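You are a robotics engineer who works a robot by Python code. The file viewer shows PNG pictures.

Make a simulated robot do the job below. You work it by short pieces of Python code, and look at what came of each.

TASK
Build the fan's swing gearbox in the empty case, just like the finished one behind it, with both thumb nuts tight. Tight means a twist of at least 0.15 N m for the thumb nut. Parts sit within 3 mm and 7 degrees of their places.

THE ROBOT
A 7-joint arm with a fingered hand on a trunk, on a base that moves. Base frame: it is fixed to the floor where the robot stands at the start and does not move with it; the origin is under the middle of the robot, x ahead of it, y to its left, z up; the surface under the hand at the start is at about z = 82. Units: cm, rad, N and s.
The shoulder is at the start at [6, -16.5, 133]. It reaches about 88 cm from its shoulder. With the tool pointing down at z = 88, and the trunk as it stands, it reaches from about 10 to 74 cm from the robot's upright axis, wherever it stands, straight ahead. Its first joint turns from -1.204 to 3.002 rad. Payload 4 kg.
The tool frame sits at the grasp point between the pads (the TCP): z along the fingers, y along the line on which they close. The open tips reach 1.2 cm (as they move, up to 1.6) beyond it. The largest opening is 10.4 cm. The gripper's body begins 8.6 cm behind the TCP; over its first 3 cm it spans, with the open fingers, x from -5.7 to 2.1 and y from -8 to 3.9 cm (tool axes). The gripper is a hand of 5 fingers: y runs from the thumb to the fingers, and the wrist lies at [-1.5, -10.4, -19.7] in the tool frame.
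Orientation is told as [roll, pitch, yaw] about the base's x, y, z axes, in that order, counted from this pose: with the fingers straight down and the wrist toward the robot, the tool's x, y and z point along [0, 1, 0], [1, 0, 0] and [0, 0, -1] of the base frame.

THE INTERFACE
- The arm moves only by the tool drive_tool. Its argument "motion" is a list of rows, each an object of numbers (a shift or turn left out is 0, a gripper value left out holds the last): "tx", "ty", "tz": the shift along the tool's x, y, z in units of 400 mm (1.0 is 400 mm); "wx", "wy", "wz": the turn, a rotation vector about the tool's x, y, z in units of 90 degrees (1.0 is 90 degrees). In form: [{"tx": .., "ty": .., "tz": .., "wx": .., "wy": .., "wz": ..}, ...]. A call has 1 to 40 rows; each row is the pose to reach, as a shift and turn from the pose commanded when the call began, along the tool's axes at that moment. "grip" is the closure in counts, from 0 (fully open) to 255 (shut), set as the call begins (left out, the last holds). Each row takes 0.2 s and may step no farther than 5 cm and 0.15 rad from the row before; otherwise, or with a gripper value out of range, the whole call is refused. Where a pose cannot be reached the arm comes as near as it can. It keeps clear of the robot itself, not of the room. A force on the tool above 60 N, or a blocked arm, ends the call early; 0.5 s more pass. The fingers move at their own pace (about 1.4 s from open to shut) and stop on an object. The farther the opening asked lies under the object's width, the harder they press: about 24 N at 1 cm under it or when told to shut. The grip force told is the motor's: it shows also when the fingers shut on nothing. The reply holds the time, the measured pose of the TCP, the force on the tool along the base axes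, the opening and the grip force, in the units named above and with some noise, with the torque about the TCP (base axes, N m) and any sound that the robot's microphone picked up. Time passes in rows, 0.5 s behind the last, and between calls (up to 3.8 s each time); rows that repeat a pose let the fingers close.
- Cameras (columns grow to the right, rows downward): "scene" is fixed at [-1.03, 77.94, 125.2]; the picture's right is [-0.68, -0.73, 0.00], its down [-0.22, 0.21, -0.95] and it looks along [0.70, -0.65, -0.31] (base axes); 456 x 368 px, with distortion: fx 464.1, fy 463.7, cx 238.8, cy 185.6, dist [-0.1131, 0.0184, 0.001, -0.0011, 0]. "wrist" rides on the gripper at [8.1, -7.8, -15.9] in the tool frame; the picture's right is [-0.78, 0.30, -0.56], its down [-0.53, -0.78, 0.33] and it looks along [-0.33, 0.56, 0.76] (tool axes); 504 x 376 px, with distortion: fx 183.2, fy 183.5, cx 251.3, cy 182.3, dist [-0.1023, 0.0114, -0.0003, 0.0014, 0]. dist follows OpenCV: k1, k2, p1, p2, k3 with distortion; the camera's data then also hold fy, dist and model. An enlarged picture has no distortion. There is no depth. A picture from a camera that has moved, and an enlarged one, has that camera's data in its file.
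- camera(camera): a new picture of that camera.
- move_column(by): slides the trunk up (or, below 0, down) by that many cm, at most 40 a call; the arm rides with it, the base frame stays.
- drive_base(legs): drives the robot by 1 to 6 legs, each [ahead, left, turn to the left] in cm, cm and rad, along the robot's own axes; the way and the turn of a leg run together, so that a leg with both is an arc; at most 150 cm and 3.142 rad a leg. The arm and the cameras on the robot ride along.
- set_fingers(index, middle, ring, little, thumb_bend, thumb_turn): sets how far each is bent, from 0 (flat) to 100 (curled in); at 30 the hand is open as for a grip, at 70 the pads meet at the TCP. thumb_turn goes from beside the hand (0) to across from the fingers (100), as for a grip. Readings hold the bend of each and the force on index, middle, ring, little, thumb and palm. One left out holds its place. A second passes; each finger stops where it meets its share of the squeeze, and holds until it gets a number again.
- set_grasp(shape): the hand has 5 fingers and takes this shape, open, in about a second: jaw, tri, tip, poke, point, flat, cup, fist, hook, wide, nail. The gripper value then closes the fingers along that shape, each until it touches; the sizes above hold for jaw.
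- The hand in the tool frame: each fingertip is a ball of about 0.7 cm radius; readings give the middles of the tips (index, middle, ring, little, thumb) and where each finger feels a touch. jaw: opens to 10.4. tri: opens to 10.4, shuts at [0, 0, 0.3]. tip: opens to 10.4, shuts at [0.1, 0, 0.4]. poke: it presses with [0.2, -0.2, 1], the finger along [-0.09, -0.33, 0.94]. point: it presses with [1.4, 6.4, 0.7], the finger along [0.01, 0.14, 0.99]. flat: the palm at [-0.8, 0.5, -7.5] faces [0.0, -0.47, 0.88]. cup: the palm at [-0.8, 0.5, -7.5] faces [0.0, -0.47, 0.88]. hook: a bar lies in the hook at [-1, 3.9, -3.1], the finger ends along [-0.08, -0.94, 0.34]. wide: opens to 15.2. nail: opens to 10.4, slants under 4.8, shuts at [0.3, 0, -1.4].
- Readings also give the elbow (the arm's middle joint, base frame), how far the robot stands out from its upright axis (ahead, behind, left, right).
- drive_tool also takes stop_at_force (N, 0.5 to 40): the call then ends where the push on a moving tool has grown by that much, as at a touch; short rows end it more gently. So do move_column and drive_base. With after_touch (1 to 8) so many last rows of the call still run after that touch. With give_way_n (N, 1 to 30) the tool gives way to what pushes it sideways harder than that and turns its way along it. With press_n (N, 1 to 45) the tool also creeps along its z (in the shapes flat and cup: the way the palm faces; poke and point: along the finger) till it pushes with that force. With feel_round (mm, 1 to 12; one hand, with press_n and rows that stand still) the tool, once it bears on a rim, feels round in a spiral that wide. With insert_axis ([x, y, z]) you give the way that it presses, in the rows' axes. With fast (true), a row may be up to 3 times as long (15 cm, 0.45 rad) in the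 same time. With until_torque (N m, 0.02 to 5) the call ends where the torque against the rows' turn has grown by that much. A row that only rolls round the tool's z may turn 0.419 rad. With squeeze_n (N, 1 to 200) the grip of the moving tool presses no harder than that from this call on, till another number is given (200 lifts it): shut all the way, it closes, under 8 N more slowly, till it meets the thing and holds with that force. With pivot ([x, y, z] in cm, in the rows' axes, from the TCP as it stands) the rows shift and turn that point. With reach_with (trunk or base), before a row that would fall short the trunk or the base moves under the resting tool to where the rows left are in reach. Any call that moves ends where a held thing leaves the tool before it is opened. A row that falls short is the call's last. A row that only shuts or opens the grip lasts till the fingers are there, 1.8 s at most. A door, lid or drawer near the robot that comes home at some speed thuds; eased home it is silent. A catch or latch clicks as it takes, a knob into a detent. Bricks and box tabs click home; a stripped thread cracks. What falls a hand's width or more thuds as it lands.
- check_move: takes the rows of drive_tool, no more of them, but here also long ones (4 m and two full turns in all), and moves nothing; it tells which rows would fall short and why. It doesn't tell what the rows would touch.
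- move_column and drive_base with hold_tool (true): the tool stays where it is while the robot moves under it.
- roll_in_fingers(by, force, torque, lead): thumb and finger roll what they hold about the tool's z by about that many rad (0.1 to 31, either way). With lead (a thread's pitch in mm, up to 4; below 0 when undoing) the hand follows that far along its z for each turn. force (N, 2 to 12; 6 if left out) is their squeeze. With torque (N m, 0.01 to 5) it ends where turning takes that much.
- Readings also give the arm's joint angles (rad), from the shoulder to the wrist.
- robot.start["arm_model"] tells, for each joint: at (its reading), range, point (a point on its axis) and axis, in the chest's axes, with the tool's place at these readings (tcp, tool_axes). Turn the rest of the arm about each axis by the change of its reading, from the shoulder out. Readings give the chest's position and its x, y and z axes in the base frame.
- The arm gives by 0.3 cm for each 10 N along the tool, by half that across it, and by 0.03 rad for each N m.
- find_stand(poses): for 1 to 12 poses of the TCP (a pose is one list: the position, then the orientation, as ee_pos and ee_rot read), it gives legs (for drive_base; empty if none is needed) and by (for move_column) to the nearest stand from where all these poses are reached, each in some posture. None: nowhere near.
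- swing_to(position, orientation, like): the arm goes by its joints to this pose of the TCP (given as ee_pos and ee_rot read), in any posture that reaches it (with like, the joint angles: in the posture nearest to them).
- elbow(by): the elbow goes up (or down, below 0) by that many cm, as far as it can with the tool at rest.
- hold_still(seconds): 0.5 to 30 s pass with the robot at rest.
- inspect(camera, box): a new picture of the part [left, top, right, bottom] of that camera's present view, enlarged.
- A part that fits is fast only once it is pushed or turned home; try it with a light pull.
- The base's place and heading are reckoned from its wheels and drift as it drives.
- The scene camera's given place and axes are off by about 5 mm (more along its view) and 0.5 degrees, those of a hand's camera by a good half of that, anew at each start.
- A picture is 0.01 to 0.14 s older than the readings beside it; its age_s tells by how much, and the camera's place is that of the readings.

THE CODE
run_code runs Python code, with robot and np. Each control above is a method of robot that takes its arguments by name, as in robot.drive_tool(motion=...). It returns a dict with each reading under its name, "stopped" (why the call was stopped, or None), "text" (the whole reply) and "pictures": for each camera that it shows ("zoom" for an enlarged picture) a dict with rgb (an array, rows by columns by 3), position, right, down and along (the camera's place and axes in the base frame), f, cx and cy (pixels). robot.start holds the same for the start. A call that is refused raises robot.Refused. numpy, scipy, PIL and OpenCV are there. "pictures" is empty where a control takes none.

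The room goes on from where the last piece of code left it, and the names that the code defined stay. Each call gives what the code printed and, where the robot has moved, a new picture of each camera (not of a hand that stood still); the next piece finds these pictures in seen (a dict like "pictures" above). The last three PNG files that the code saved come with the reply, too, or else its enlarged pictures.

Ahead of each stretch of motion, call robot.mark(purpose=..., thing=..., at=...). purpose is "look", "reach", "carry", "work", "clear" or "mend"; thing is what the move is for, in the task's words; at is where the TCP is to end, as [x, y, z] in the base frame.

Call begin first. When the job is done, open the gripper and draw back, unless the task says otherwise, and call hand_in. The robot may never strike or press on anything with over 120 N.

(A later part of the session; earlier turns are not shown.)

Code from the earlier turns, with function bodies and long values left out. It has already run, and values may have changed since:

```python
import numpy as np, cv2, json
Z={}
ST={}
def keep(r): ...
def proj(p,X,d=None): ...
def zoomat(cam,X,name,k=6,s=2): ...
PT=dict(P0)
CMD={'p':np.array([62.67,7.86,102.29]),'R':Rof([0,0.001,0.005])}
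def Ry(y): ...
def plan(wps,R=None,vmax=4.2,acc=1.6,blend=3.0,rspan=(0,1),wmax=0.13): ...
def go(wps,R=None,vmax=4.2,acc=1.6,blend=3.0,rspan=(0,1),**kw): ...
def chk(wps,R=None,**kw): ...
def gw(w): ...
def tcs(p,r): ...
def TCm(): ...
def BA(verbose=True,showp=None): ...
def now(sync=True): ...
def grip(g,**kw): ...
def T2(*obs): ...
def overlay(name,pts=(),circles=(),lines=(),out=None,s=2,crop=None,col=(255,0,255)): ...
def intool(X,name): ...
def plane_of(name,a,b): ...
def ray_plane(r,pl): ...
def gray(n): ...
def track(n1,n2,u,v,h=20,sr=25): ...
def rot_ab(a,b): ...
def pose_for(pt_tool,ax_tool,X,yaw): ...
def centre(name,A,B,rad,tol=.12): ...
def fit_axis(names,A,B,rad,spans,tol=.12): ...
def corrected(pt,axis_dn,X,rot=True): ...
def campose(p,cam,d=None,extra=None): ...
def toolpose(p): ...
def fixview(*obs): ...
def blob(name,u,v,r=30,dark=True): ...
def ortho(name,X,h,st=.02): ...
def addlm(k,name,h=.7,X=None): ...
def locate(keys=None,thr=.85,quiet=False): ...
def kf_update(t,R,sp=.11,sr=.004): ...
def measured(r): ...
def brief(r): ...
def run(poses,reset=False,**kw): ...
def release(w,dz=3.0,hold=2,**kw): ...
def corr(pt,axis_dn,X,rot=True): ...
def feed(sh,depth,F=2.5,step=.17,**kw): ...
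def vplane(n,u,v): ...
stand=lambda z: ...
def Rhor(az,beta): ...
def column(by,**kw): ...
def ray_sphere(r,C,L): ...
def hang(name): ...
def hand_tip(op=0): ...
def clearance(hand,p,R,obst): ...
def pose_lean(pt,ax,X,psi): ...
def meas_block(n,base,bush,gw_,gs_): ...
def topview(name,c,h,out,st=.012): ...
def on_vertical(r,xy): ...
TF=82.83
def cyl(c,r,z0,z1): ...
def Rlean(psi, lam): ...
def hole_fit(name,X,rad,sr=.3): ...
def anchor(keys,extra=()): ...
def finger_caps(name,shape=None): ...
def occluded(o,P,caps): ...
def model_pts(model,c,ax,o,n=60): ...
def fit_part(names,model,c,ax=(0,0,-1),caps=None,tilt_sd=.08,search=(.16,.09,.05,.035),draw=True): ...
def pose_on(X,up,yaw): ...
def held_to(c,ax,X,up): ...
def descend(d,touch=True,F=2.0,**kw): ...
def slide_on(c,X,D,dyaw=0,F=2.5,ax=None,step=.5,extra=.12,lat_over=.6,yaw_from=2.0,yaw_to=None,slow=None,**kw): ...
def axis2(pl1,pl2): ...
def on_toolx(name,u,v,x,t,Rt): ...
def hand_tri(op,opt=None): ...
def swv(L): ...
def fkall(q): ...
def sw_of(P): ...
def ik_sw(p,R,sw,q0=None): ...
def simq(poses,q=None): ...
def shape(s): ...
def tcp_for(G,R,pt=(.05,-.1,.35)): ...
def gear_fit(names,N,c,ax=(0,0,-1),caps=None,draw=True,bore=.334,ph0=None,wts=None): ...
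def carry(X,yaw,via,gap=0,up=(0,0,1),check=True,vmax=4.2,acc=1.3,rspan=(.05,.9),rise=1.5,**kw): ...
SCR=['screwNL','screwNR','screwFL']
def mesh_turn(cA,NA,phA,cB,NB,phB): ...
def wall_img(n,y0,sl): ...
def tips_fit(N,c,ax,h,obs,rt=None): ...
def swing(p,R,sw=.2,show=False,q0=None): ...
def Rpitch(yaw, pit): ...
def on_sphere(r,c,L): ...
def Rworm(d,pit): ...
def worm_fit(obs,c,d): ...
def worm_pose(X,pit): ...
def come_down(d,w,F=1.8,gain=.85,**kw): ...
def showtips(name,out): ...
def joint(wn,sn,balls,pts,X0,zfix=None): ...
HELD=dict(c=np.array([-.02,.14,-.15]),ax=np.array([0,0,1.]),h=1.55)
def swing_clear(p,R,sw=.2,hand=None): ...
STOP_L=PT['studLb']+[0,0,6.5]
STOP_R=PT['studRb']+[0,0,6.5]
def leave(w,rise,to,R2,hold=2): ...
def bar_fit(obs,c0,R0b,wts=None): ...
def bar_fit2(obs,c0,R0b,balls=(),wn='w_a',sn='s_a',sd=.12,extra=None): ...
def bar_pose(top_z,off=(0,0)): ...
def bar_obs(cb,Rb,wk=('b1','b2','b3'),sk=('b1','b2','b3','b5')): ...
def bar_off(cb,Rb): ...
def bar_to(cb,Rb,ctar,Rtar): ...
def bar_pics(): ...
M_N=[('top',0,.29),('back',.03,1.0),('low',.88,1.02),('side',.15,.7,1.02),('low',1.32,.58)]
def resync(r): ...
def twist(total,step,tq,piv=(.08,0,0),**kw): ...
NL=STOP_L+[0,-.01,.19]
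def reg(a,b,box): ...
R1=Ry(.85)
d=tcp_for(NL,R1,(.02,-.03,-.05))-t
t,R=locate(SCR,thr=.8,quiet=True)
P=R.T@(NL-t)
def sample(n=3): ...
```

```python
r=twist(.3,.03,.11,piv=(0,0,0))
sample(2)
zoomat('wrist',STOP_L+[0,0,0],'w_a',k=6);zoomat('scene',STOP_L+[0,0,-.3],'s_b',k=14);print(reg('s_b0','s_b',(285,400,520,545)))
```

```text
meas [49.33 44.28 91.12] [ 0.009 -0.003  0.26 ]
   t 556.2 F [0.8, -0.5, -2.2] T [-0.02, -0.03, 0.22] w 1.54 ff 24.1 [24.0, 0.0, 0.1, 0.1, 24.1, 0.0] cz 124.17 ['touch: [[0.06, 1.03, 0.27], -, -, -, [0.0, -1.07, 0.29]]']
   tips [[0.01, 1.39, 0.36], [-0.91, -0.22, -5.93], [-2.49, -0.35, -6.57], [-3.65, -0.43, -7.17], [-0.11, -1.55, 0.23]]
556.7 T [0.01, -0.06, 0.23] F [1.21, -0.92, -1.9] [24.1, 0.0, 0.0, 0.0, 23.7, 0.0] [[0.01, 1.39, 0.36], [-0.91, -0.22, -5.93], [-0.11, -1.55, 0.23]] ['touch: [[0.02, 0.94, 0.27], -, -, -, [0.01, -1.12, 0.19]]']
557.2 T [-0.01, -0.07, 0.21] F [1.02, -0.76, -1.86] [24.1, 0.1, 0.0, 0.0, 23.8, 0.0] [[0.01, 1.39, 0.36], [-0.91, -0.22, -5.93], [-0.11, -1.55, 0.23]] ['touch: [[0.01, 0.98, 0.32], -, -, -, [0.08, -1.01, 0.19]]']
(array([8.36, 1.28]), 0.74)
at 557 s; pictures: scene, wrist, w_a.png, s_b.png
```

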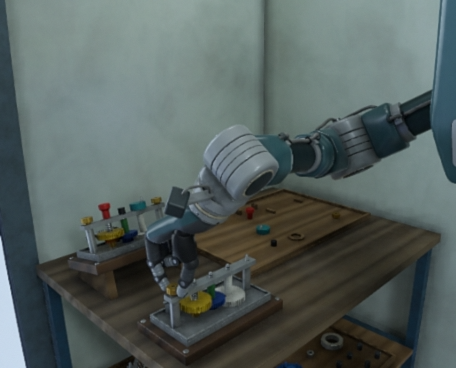

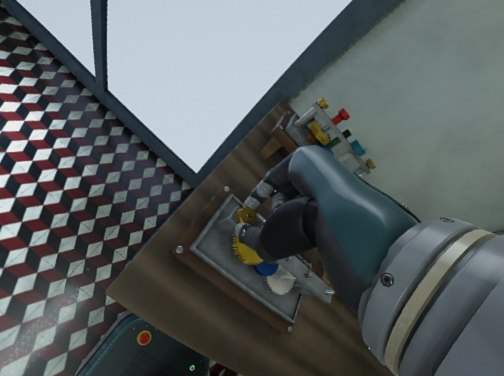

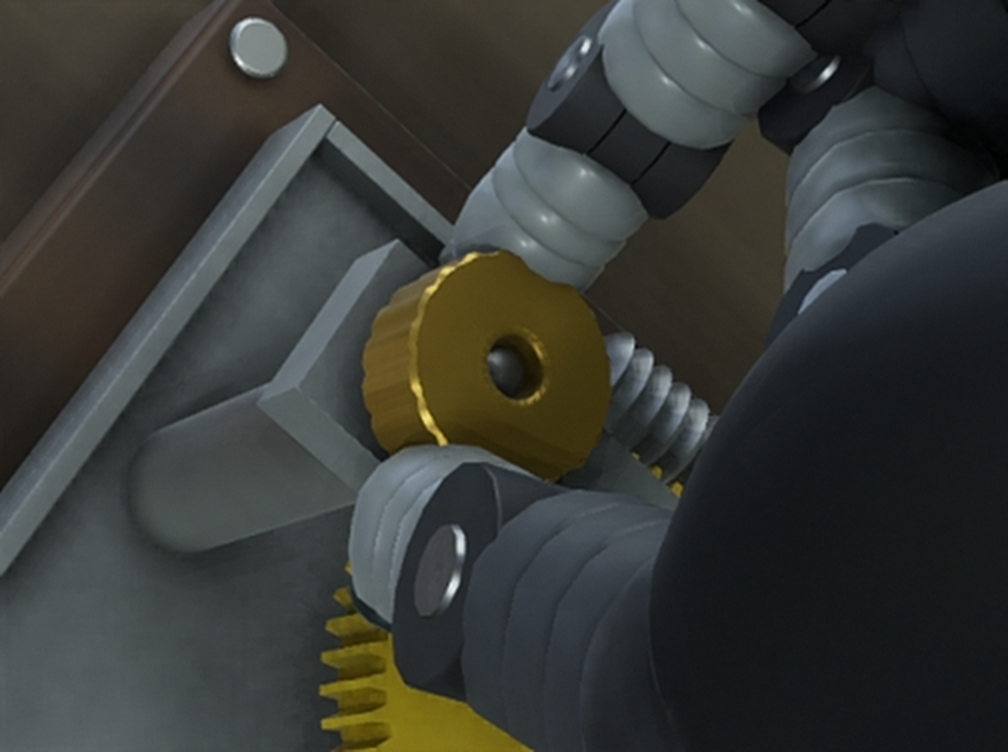

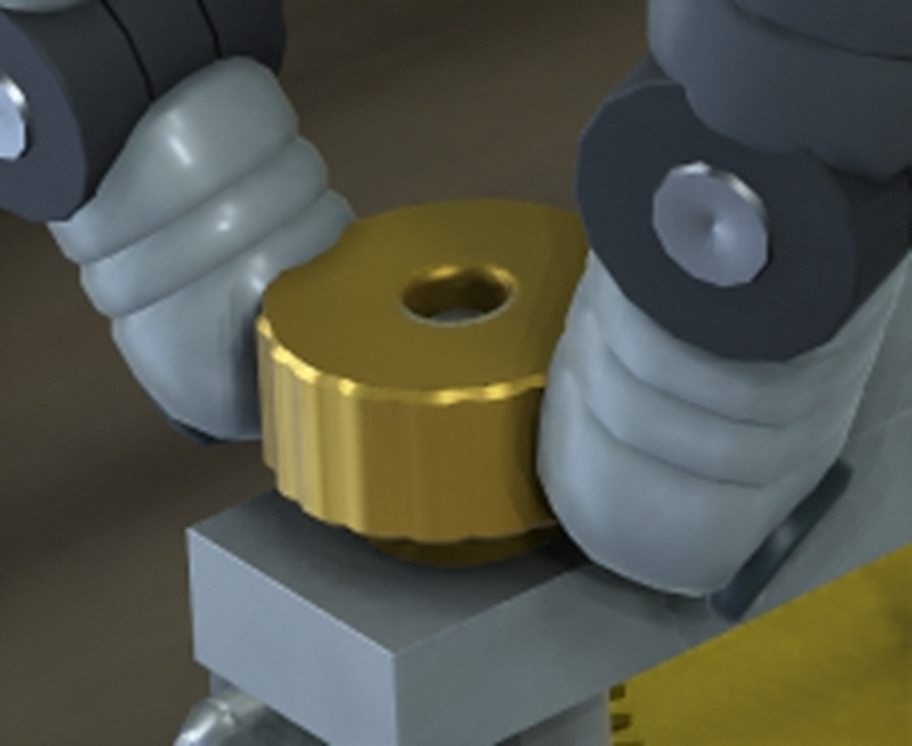

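```python
robot.mark(purpose='clear',thing='thumb nut',at=[52,28,96])
p0,R=CMD['p'].copy(),CMD['R']
r=run([(p0,R)]*3+plan([p0+[0,0,4.5],np.array([52,28,96])],Ry(.2),vmax=3.6,acc=1.0,blend=2.0,rspan=(.4,1)),grip=gw(3.1),squeeze_n=20)
Rg=Ry(.05);pg=tcp_for(np.r_[PT['nut2'][:2],TF+.88],Rg,(.04,-.05,.35));print(pg)
b=swing_clear(pg+[0,0,3.0],Rg);print(b)
if b[0]>1.5:
    robot.mark(purpose='reach',thing='thumb nut',at=[float(v) for v in pg])
    swing(pg+[0,0,3.0],Rg,.2)
    zoomat('scene',STOP_L+[0,0,-.3],'s_b',k=14)
    zoomat('wrist',PT['nut2']+[0,0,.8],'w_a',k=5);zoomat('scene',PT['nut2']+[0,0,1],'s_a',k=8)
    for n in ['w_a','s_a']: print(n,2*proj(Z[n],PT['nut2']))
```

```text
aim [52. 28. 96.] [0.  0.  0.2] | meas [52.   27.96 95.98] [ 0.007 -0.001  0.199] | cmd [52.   27.98 95.96]
   t 561.6 F [-0.3, 0.0, -0.3] T [0.03, 0.0, 0.0] w 2.99 ff 0.1 [0.1, 0.1, 0.1, 0.0, 0.1, 0.0] cz 124.33 []
   tips [[-0.01, 2.24, 0.39], [-0.94, -0.4, -4.73], [-2.5, -0.69, -5.55], [-3.63, -0.81, -6.06], [-0.04, -2.35, 0.32]]
[ 62.032 -13.007  84.06 ]
(4.02, 'thumb', 'stR', np.float64(0.0))
swing meas [ 61.99 -13.03  86.99] [-0.002  0.002  0.051] elbow [23.58, -10.26, 91.87] None
   t 565.2 F [0.4, 0.9, -0.6] T [0.02, -0.02, 0.0] w 2.99 ff 0.1 [0.0, 0.0, 0.1, 0.1, 0.1, 0.0] cz 124.16 []
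   tips [[-0.01, 2.24, 0.39], [-0.94, -0.4, -4.73], [-2.5, -0.69, -5.55], [-3.63, -0.81, -6.06], [-0.04, -2.35, 0.32]]
w_a [478.063 382.001]
s_a [444.089 423.328]
at 565 s; pictures: scene, wrist, s_b.png, w_a.png, s_a.png
```

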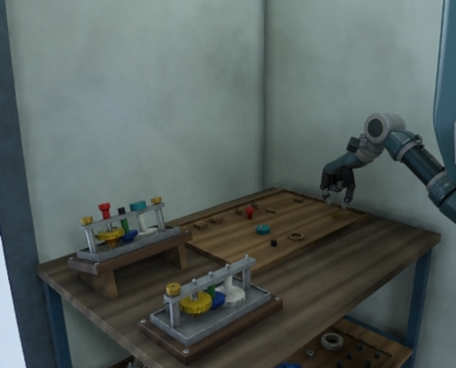

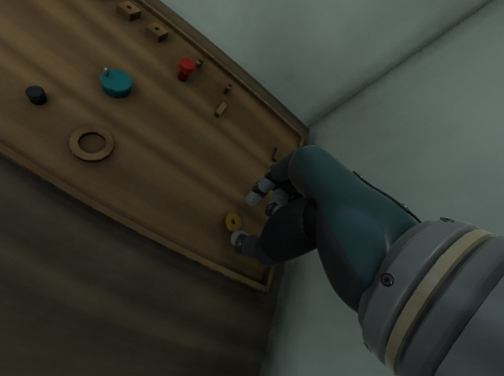

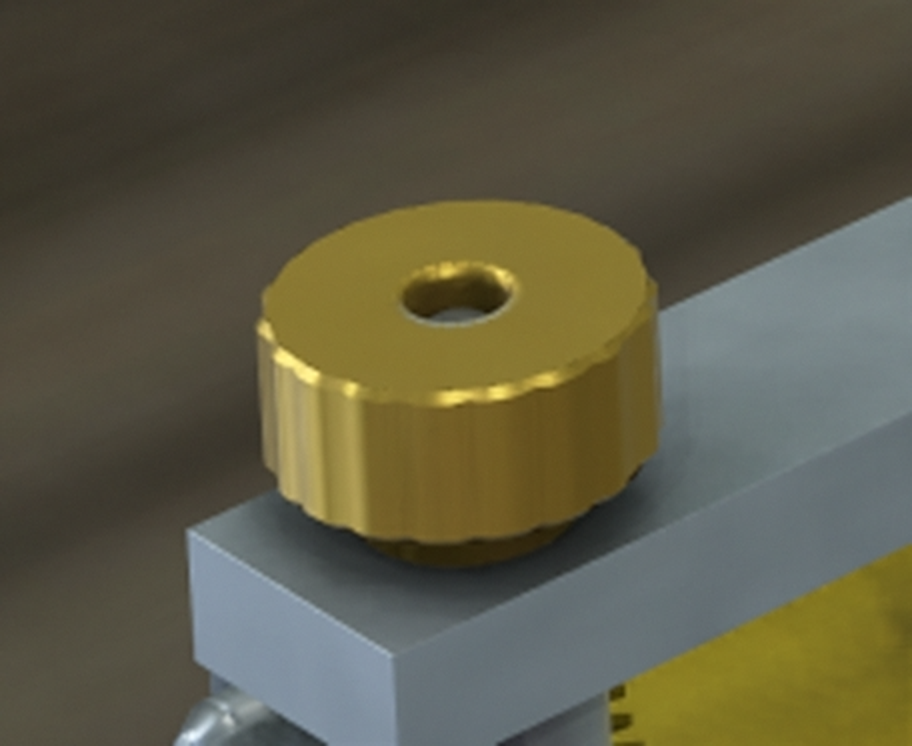

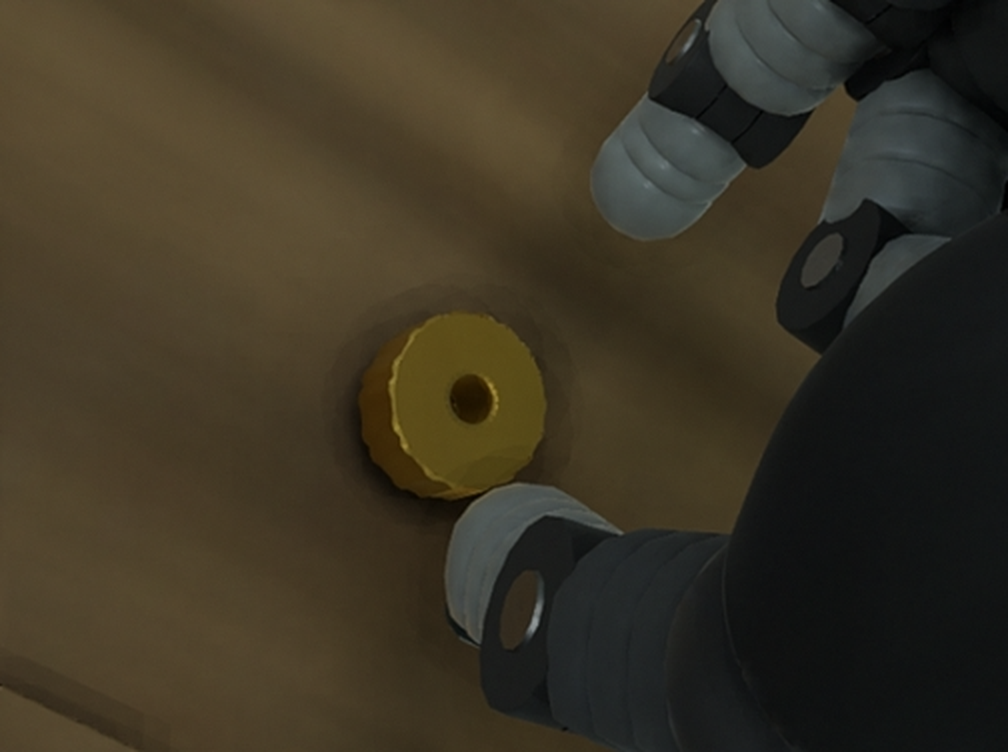

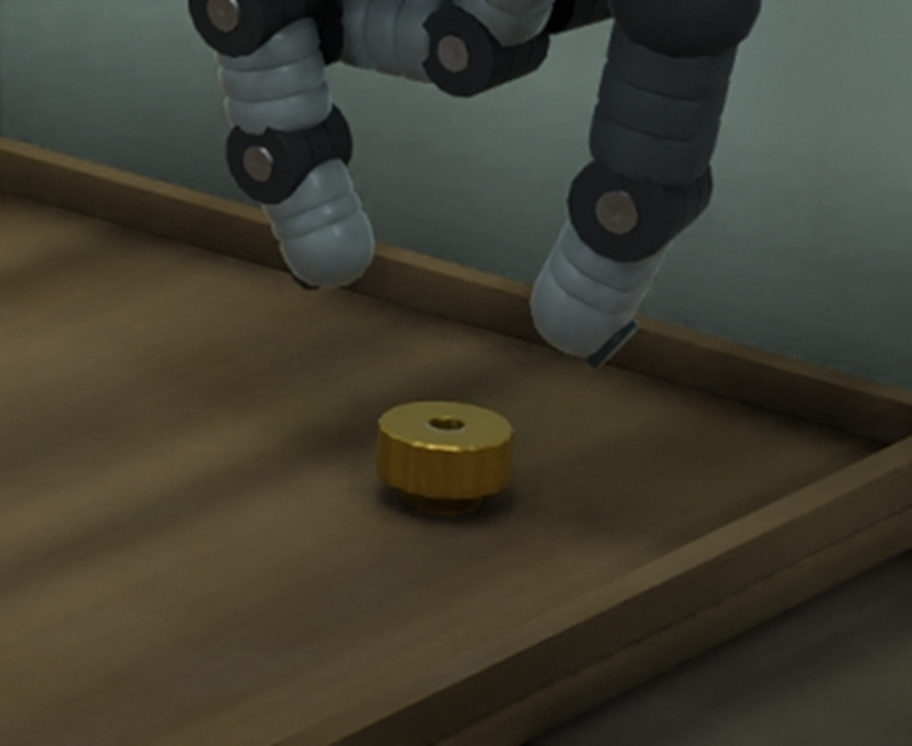

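```python
t,R,X,P,Bt=joint('w_a','s_a',[(0,(647,184),(329,243)),(4,(516,555),(585,304))],[(84.14,(473,398),(446,424))],PT['nut2'])
PT['nut2']=X.copy();d=tcp_for(X-[0,0,.42],R,(.05,-.05,.35))-t;print(d)
p0=CMD['p'].copy();D=-d[2];lat=d*[1,1,0]
run([(p0+lat*min(1,z/1.2)-[0,0,z],CMD['R']) for z in (.15,.45,.85,1.3,1.8,2.3,D-.35,D-.12,D)],stop_at_force=1.8)
zoomat('wrist',PT['nut2'],'w_a',k=5);zoomat('scene',PT['nut2']+[0,0,.5],'s_a',k=8)
for n in ['w_a','s_a']: print(n,2*proj(Z[n],PT['nut2']))
```

```text
tool [ 62.06 -13.    87.03] part [ 61.95 -12.99  84.14] balls [[0.03, 2.11, 0.4], [0.09, -2.36, 0.31]] part in tool [ 0.02 -0.11  0.36] contact z 86.68 rms 0.93
[-0.063 -0.031 -2.961]
aim [ 61.97 -13.04  84.1 ] [0.   0.   0.05] | meas [ 61.82 -13.01  84.14] [-0.002  0.002  0.05 ] | cmd [ 61.91 -13.03  84.11]
   t 567.3 F [-0.5, -0.8, 0.8] T [0.01, 0.0, 0.03] w 2.99 ff 0.1 [0.1, 0.1, 0.1, 0.0, 0.0, 0.1] cz 124.21 []
   tips [[-0.01, 2.24, 0.39], [-0.94, -0.4, -4.73], [-2.5, -0.69, -5.55], [-3.63, -0.81, -6.06], [-0.04, -2.35, 0.32]]
w_a [500.977 371.587]
s_a [446.42  392.737]
at 567 s; pictures: scene, wrist, w_a.png, s_a.png
```

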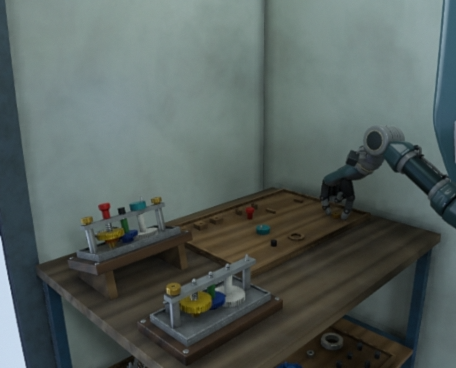

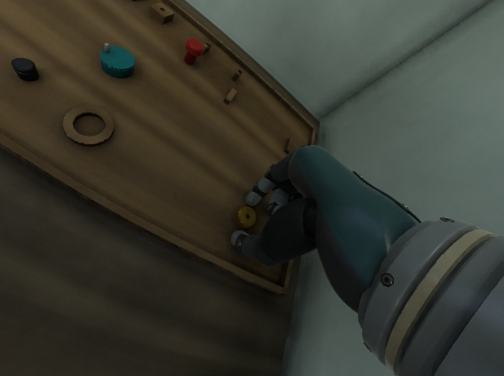

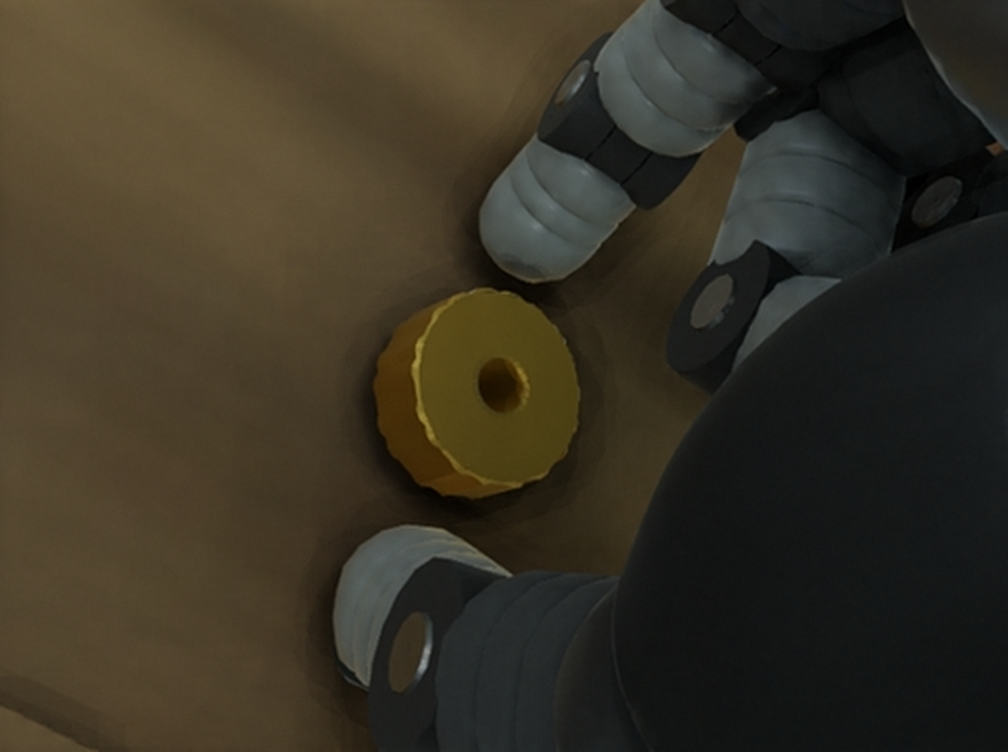

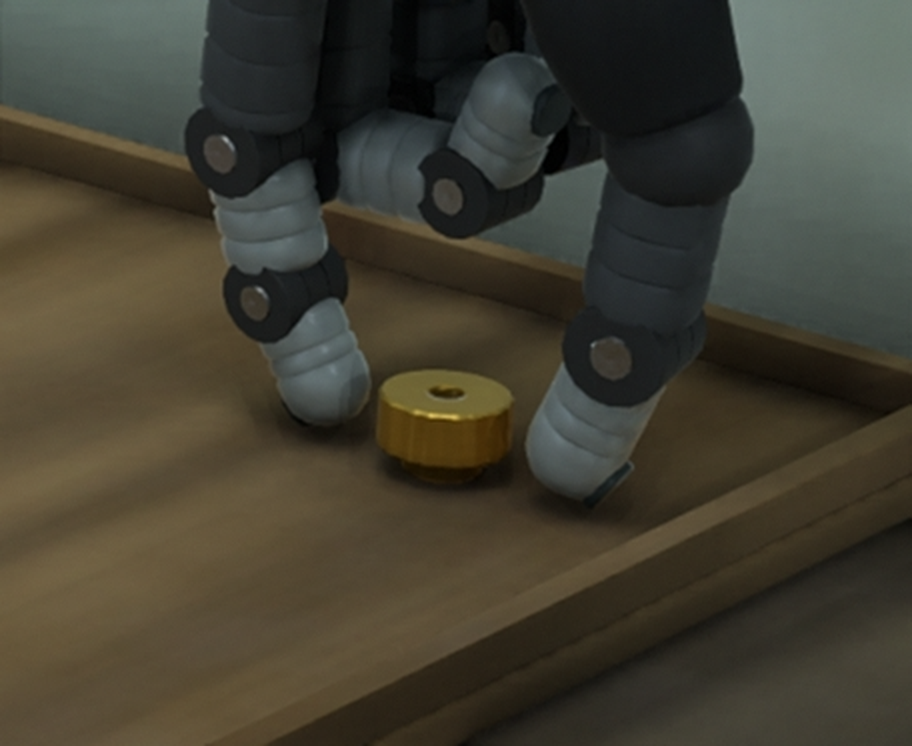

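```python
t,R,X,P,Bt=joint('w_a','s_a',[(0,(535,226),(326,381)),(4,(404,597),(580,446))],[(84.14,(503,384),(446,392))],PT['nut2'])
Pt=intool(X,'w_a');print(Pt)
if abs(P[0]-.05)<.08 and abs(P[1]+.1)<.2:
    grip(255,squeeze_n=4.5)
    zoomat('wrist',PT['nut2'],'w_a',k=5);zoomat('scene',PT['nut2']+[0,0,.5],'s_a',k=8)
    HELD.update(c=np.array([Pt[0],-.02,Pt[2]]),ax=np.array([0,-.01,1.]),h=1.32)
    p0=CMD['p'].copy();via=[p0+[0,0,6.5],np.array([54,15,94.5])]
    carry(STOP_R,.85,via,gap=.5,check=True,rspan=(.12,.9))
    p,R=pose_on(STOP_R+[0,0,.5],(0,0,1),.85)
    ps=plan(via+[p+[0,0,1.5],p],R,vmax=4.2,acc=1.3,blend=[5,5,1.35],rspan=(.12,.9))+[(p-[0,0,1.7],Ry(y)) for y in np.arange(.85,.1,-.1)]
    print(np.round(simq(ps)[-8:],2))
```

```text
tool [ 61.89 -12.94  84.24] part [ 61.96 -13.    84.14] balls [[0.04, 2.1, 0.4], [0.1, -2.35, 0.31]] part in tool [-0.06  0.07  0.35] contact z 83.88 rms 0.96
[-0.064  0.07   0.092]
at 567 s; pictures: none, as the robot has not moved
```

```python
run([(CMD['p']+CMD['R']@[-.1,.09,.08],CMD['R'])],stop_at_force=2)
zoomat('wrist',PT['nut2'],'w_a',k=5);zoomat('scene',PT['nut2']+[0,0,.5],'s_a',k=8)
```

```text
aim [ 62.01 -13.13  84.03] [-0.001  0.001  0.05 ] | meas [ 61.94 -13.17  84.04] [-0.002  0.002  0.05 ] | cmd [ 62.01 -13.13  84.03]
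   t 568.0 F [0.1, 1.2, 1.2] T [-0.01, 0.0, 0.01] w 3.0 ff 0.1 [0.9, 0.1, 0.0, 0.0, 0.1, 0.1] cz 124.16 ['touch: [[0.32, 2.44, 1.19], -, -, -, -]']
   tips [[-0.01, 2.24, 0.39], [-0.94, -0.4, -4.73], [-2.5, -0.69, -5.55], [-3.63, -0.81, -6.06], [-0.04, -2.35, 0.32]]
at 568 s; pictures: scene, wrist, w_a.png, s_a.png
```

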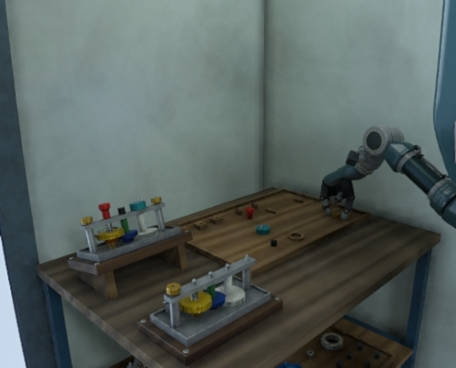

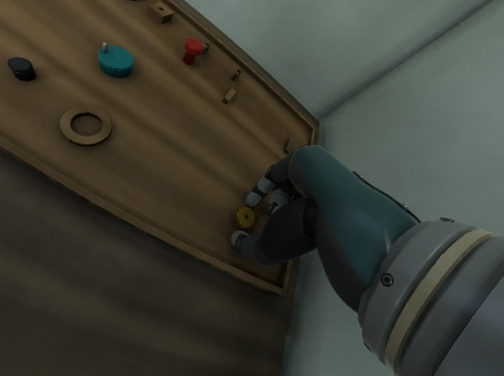

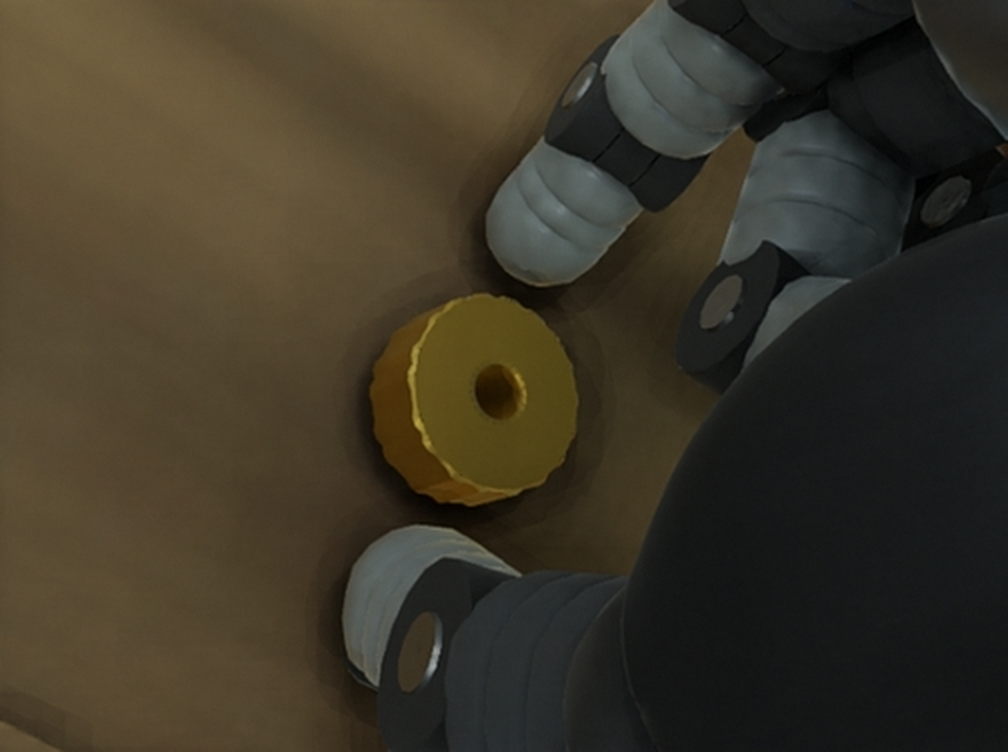

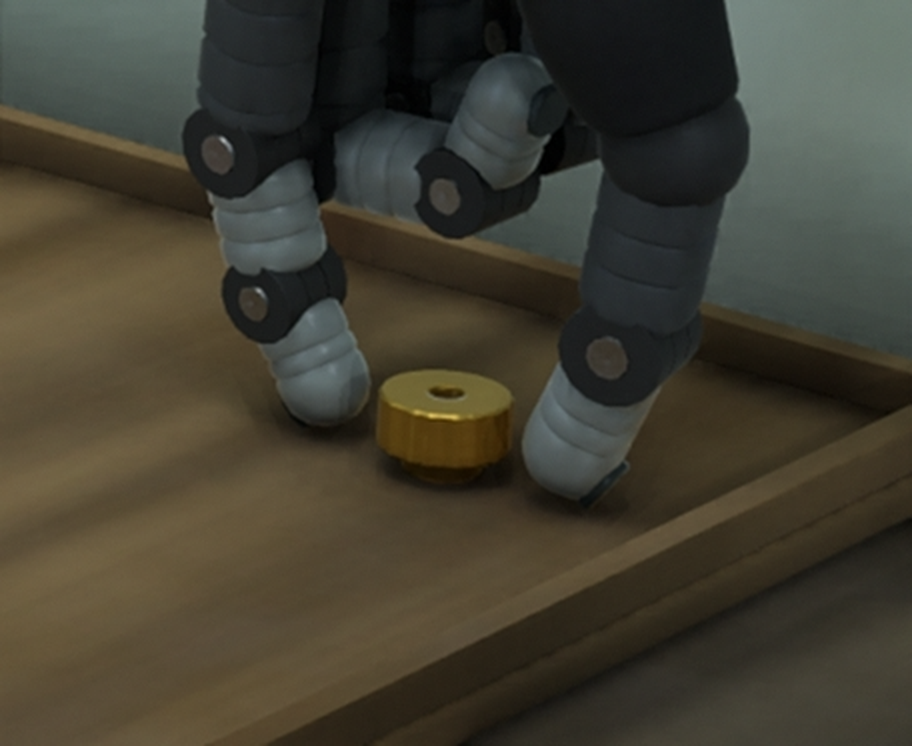

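```python
t,R,X,P,Bt=joint('w_a','s_a',[(0,(542,230),(326,381)),(4,(414,597),(576,446))],[(84.14,(501,391),(446,392))],PT['nut2'])
Pt=intool(X,'w_a');print(Pt)
if abs(P[0]-.05)<.09 and abs(P[1]+.1)<.2:
    run([(CMD['p']+[0,0,.05],CMD['R'])],grip=255,squeeze_n=4.5)
    zoomat('wrist',PT['nut2'],'w_a',k=5);zoomat('scene',PT['nut2']+[0,0,.5],'s_a',k=8)
    HELD.update(c=np.array([Pt[0],-.02,Pt[2]]),ax=np.array([0,-.01,1.]),h=1.32)
    p0=CMD['p'].copy();via=[p0+[0,0,6.5],np.array([54,15,94.5])]
    carry(STOP_R,.85,via,gap=.5,check=True,rspan=(.12,.9))
    p,R=pose_on(STOP_R+[0,0,.5],(0,0,1),.85)
    ps=plan(via+[p+[0,0,1.5],p],R,vmax=4.2,acc=1.3,blend=[5,5,1.35],rspan=(.12,.9))+[(p-[0,0,1.7],Ry(y)) for y in np.arange(.85,.1,-.1)]
    print(np.round(simq(ps)[-8:],2))
```

```text
tool [ 62.02 -13.03  84.18] part [ 61.92 -12.97  84.15] balls [[0.06, 2.04, 0.4], [0.09, -2.35, 0.31]] part in tool [ 0.07 -0.09  0.35] contact z 83.83 rms 0.96
[ 0.069 -0.094  0.03 ]
aim [ 62.01 -13.13  84.08] [-0.001  0.001  0.05 ] | meas [ 61.99 -13.22  84.19] [-0.003  0.     0.05 ] | cmd [ 62.01 -13.13  84.08]
   t 569.3 F [0.6, -1.4, 2.8] T [0.03, -0.09, -0.01] w 1.33 ff 4.2 [7.6, 0.0, 0.1, 0.0, 4.4, 0.0] cz 124.16 ['touch: [[0.18, 1.23, 0.89], -, -, -, [0.21, -1.09, 0.3]]']
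   tips [[0.02, 1.41, 0.46], [-0.88, -0.43, -5.02], [-2.43, -0.71, -5.77], [-3.62, -0.8, -6.41], [-0.13, -1.74, 0.26]]
rows 16 elbow y min -9.7 z min 91.1 q end [ 0.21 -0.12 -0.65  2.1   0.14 -1.7  -0.12]
every row is in reach
fingertips at the last pose, as now bent (base frame): [[51.1, 30.0, 92.5], [50.5, 28.0, 98.0], [51.5, 26.7, 98.7], [52.3, 25.9, 99.3], [49.0, 27.6, 92.6]]
[[ 0.19 -0.11 -0.65  2.08  0.13 -1.65 -0.12]
 [ 0.16 -0.13 -0.67  2.09  0.04 -1.65 -0.05]
 [ 0.14 -0.15 -0.69  2.09 -0.05 -1.65  0.03]
 [ 0.12 -0.17 -0.71  2.09 -0.15 -1.65  0.1 ]
 [ 0.1  -0.19 -0.72  2.09 -0.24 -1.66  0.18]
 [ 0.09 -0.21 -0.74  2.08 -0.33 -1.67  0.25]
 [ 0.07 -0.24 -0.76  2.07 -0.42 -1.68  0.33]
 [ 0.06 -0.27 -0.77  2.05 -0.5  -1.69  0.4 ]]
at 569 s; pictures: scene, wrist, w_a.png, s_a.png
```

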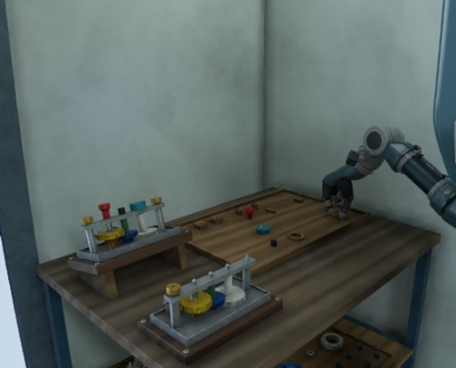

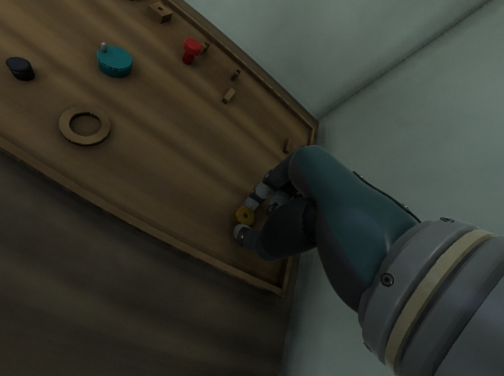

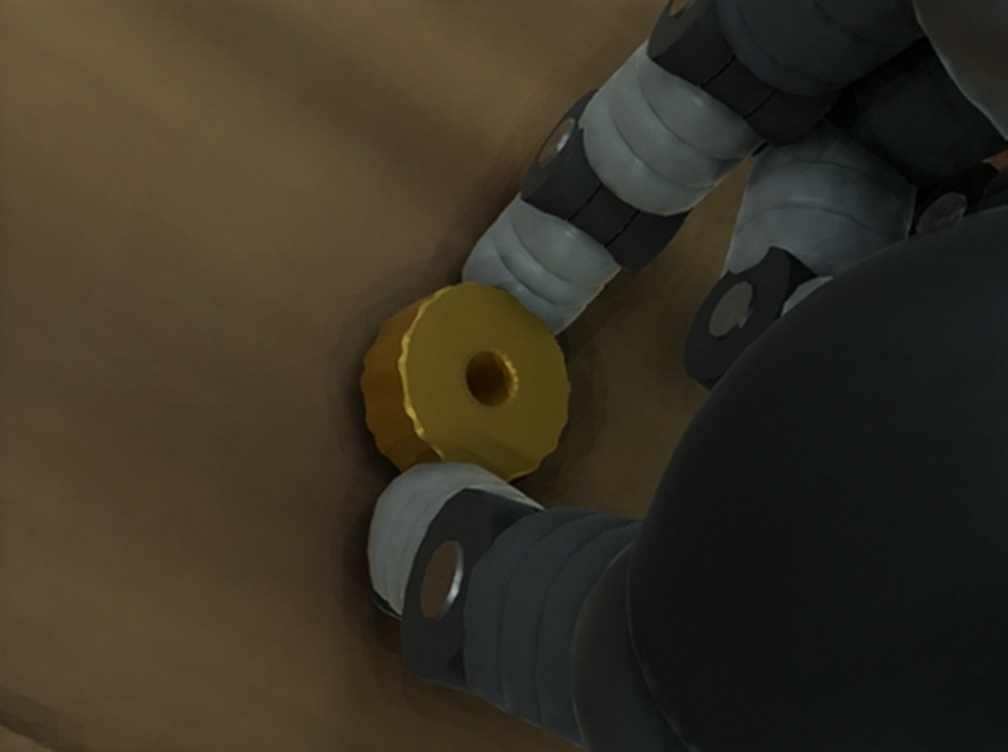

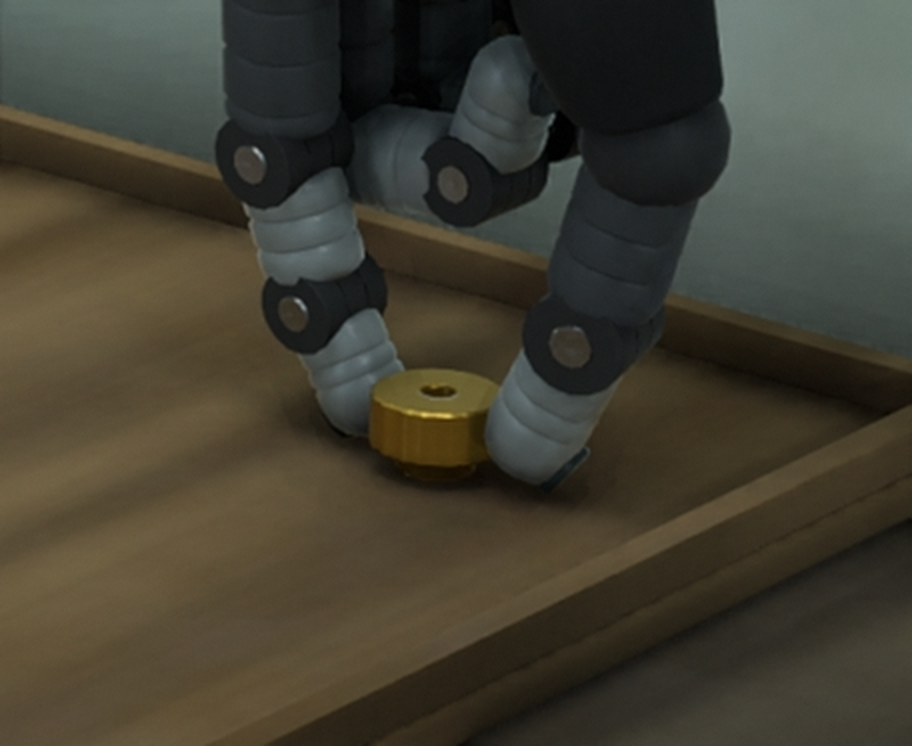

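```python
robot.mark(purpose='mend',thing='thumb nut',at=[62,-12.9,84.15])
p0=CMD['p'].copy();p1=p0+CMD['R']@[.2,0,-.06]
run([(p0+[0,0,.04],CMD['R']),(p0+[0,0,.06],CMD['R']),(p1,CMD['R'])],grip=gw(2.7),squeeze_n=20)
zoomat('wrist',PT['nut2'],'w_a',k=5);zoomat('scene',PT['nut2']+[0,0,.5],'s_a',k=8)
```

```text
aim [ 62.   -12.93  84.14] [-0.001  0.001  0.05 ] | meas [ 61.96 -12.99  84.14] [-0.002  0.002  0.05 ] | cmd [ 62.   -12.93  84.14]
   t 571.2 F [0.5, -0.6, -0.4] T [-0.02, 0.01, -0.01] w 2.98 ff 0.1 [0.0, 0.1, 0.1, 0.0, 0.0, 0.0] cz 124.15 []
   tips [[0.01, 2.13, 0.43], [-0.86, -0.44, -4.69], [-2.43, -0.77, -5.59], [-3.73, -0.75, -6.19], [-0.05, -2.25, 0.33]]
at 571 s; pictures: scene, wrist, w_a.png, s_a.png
```

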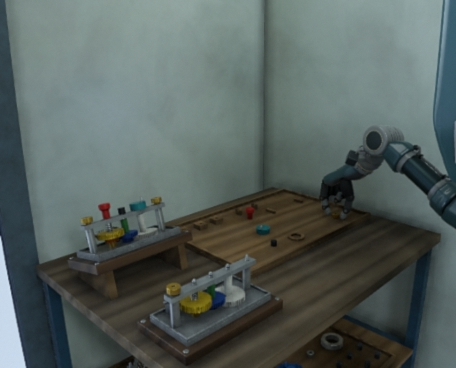

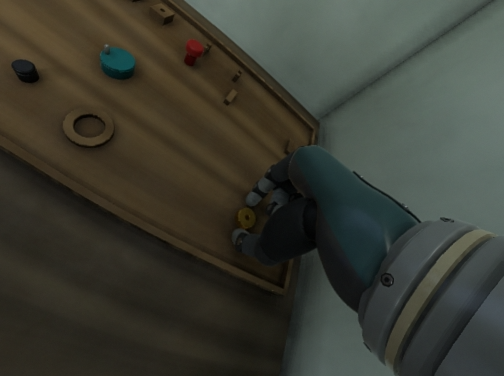

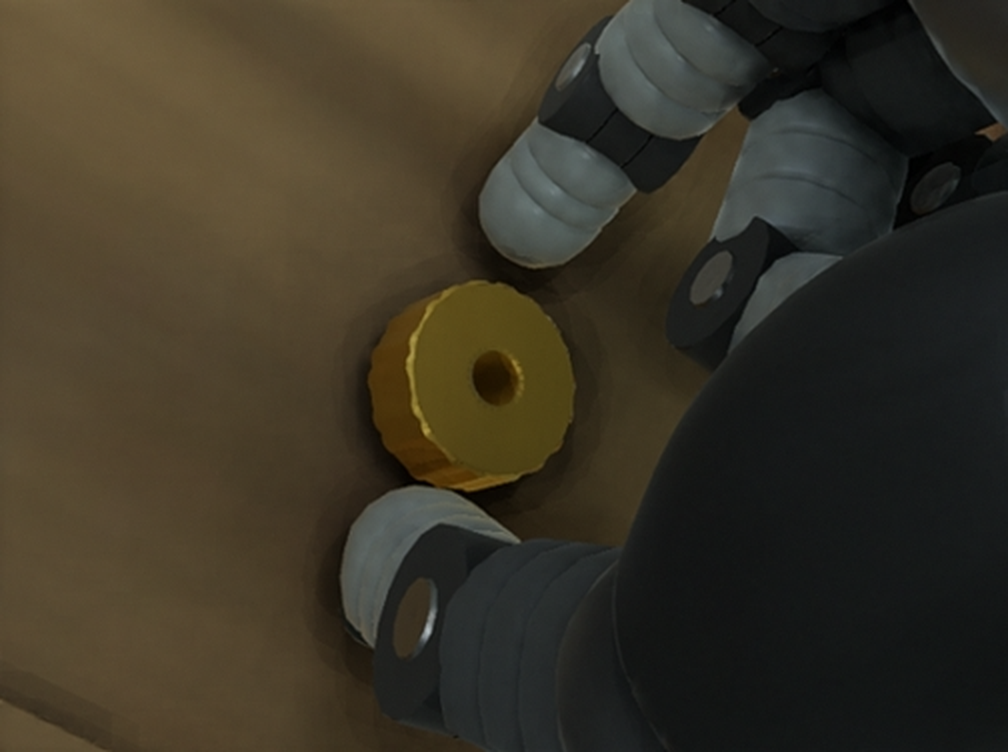

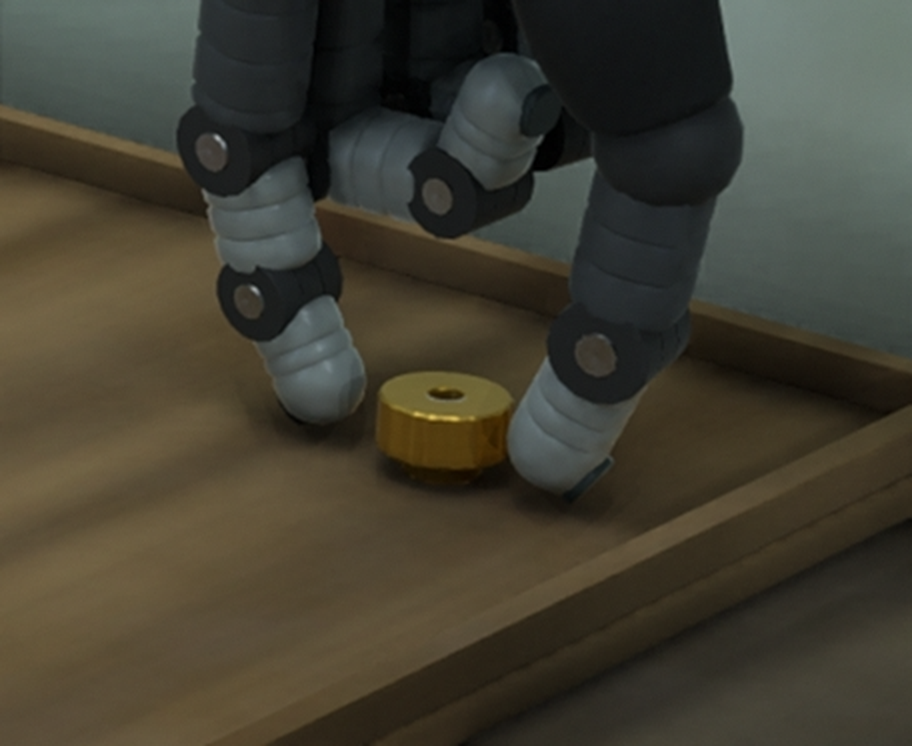

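```python
t,R,X,P,Bt=joint('w_a','s_a',[(0,(535,211),(321,379)),(4,(412,558),(561,440))],[(84.14,(498,377),(446,394))],PT['nut2'])
Pt=intool(X,'w_a');print(Pt)
if abs(P[0]-.04)<.08 and abs(P[1]+.1)<.2:
    grip(255,squeeze_n=4.5)
    zoomat('wrist',PT['nut2'],'w_a',k=5);zoomat('scene',PT['nut2']+[0,0,.5],'s_a',k=8)
```

```text
tool [ 62.01 -12.89  84.26] part [ 61.94 -12.98  84.13] balls [[0.01, 2.06, 0.42], [0.08, -2.15, 0.31]] part in tool [-0.08 -0.07  0.37] contact z 83.89 rms 0.98
[-0.081 -0.074  0.128]
at 571 s; pictures: none, as the robot has not moved
```

```python
grip(255,squeeze_n=4.5)
zoomat('wrist',PT['nut2'],'w_a',k=5);zoomat('scene',PT['nut2']+[0,0,.5],'s_a',k=8)
```

```text
aim [ 62.   -12.93  84.14] [-0.001  0.001  0.05 ] | meas [ 61.97 -12.99  84.12] [-0.002  0.002  0.05 ] | cmd [ 62.   -12.93  84.14]
   t 572.3 F [0.2, 0.0, 0.5] T [0.02, 0.03, -0.01] w 1.69 ff 4.1 [3.5, 0.1, 0.0, 0.1, 3.7, 0.0] cz 124.15 ['mean force: [-0.06, -0.09, 0.22]', 'touch: [[0.08, 0.87, 0.33], -, -, -, [-0.01, -1.25, 0.29]]']
   tips [[0.11, 1.36, 0.41], [-0.77, -0.34, -4.93], [-2.47, -0.81, -5.79], [-3.64, -0.82, -6.4], [0.01, -1.79, 0.38]]
at 572 s; pictures: scene, wrist, w_a.png, s_a.png
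```

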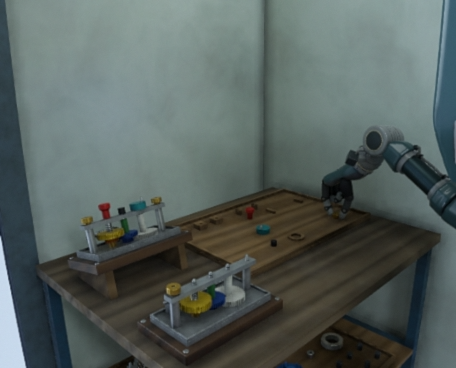

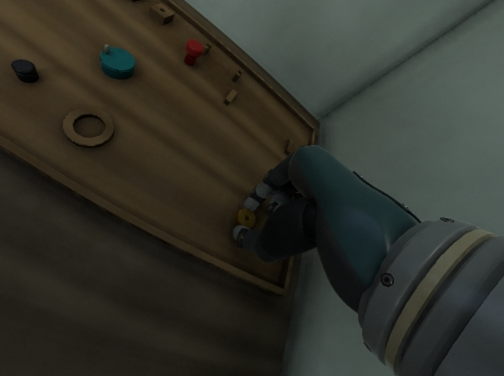

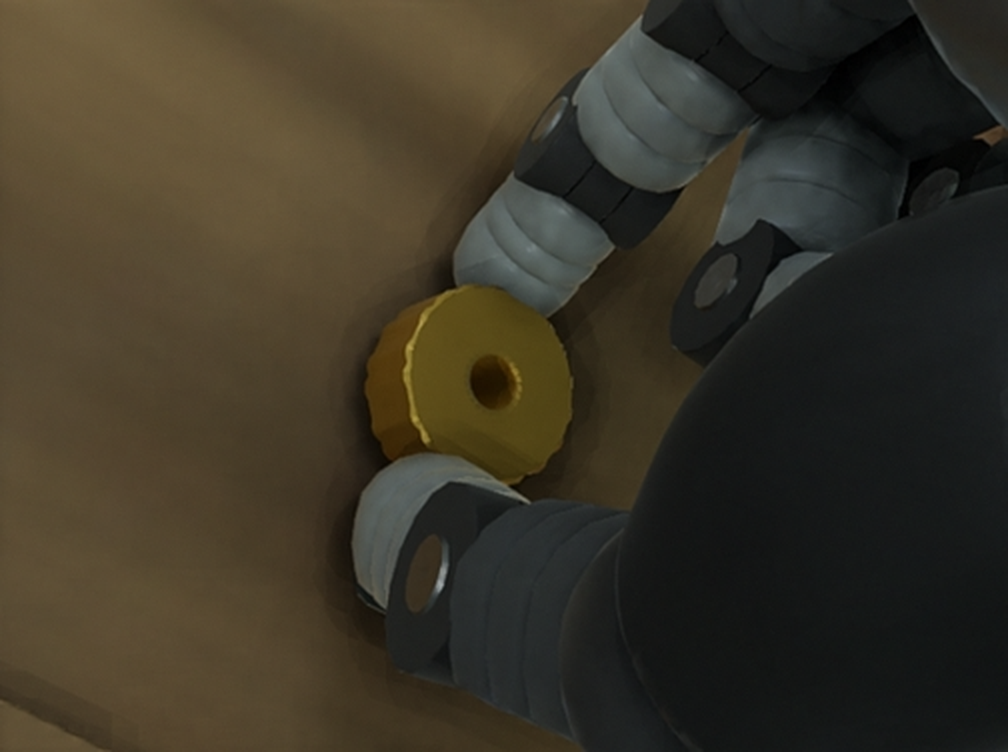

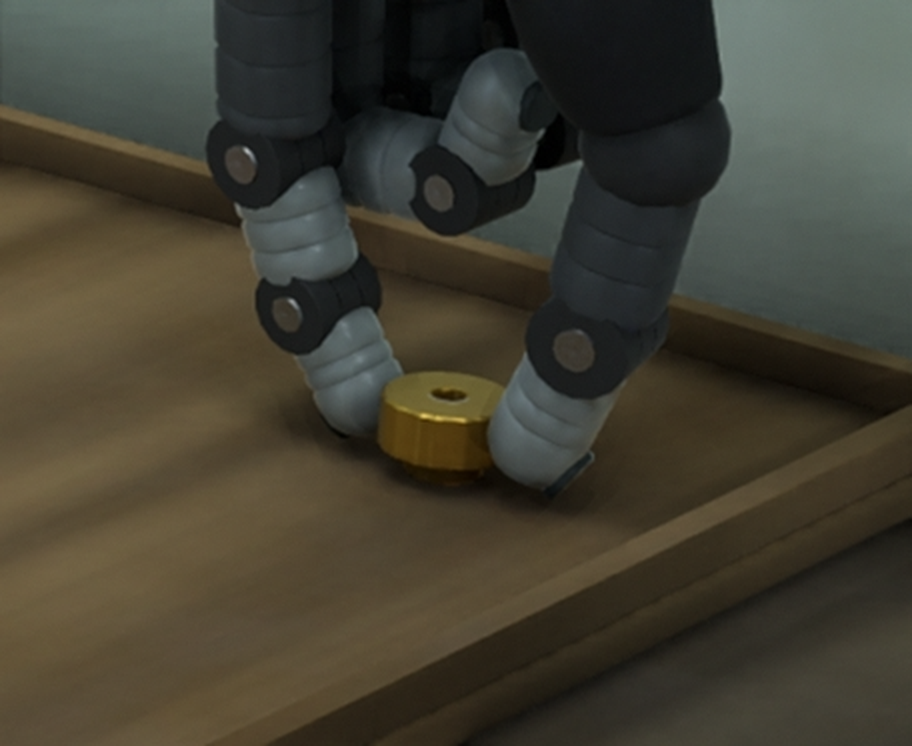

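```python
HELD.update(c=np.array([.02,-.19,.05]),ax=np.array([0,-.01,1.]),h=1.32)
robot.mark(purpose='carry',thing='thumb nut',at=[50.15,29.1,91.7])
p0=CMD['p'].copy();via=[p0+[0,0,6.5],np.array([54,15,94.5])]
carry(STOP_R,.8,via,gap=.5,check=False,rspan=(.12,.9),acc=1.1)
t,R=locate(SCR,thr=.8,quiet=True)
c=t+R@HELD['c'];ax=R@HELD['ax']
zoomat('wrist',c+ax*1.2,'w_a',k=6);zoomat('scene',c+ax*1.2,'s_a',k=8)
c1,ax1=fit_part(['w_a','s_a'],M_N,c,ax)
print('bottom',c1+ax1*1.32-STOP_R,'top',c1-STOP_R,2*proj(Z['s_a'],STOP_R),intool(c1,'w_a'))
print([l for l in ST['text'].split('\n') if 'allow' in l],ST['joint angles'])
```

```text
rows 16 elbow y min -9.7 z min 91.1 q end [ 0.2  -0.14 -0.66  2.11  0.09 -1.69 -0.08]
aim [50.17 29.09 92.95] [ 0.   -0.01  0.8 ] | meas [50.4  29.09 92.83] [ 0.004 -0.008  0.796] | cmd [50.32 29.11 92.9 ]
   t 576.0 F [-0.5, 0.9, 0.4] T [-0.01, 0.0, 0.0] w 1.52 ff 4.8 [3.7, 0.0, 0.0, 0.0, 3.7, 0.0] cz 124.27 ['touch: [[0.14, 0.97, 0.41], -, -, -, [0.06, -1.12, 0.33]]']
   tips [[0.11, 1.36, 0.41], [-0.78, -0.25, -5.61], [-2.5, -0.5, -6.28], [-3.54, -0.72, -6.81], [0.0, -1.72, 0.31]]
  used ['screwNL', 'screwNR', 'screwFL'] view 208 [0.0072, -0.0352, 0.0575, -0.0008, 0.0003, 0.0011] res [-0.8, -0.6, 0.5, -0.0, 0.4, 0.8]
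  tool [50.369 29.027 92.876] [ 0.004 -0.008  0.797]
  fit [50.255 28.978 92.82 ] axis [ 0.006  0.006 -1.   ] tilt deg 0.5 n [115, 137] inl 0.92
bottom [0.239 0.015 0.417] top [0.23  0.006 1.737] [455.145 424.63 ] [ 0.048 -0.115  0.056]
["joints allow a turn about the tool's z of: [0.873, -3.84]"] [0.536, 0.19, -0.972, 2.107, 0.374, -1.574, 0.408]
at 576 s; pictures: scene, wrist, w_a.png, s_a.png
```

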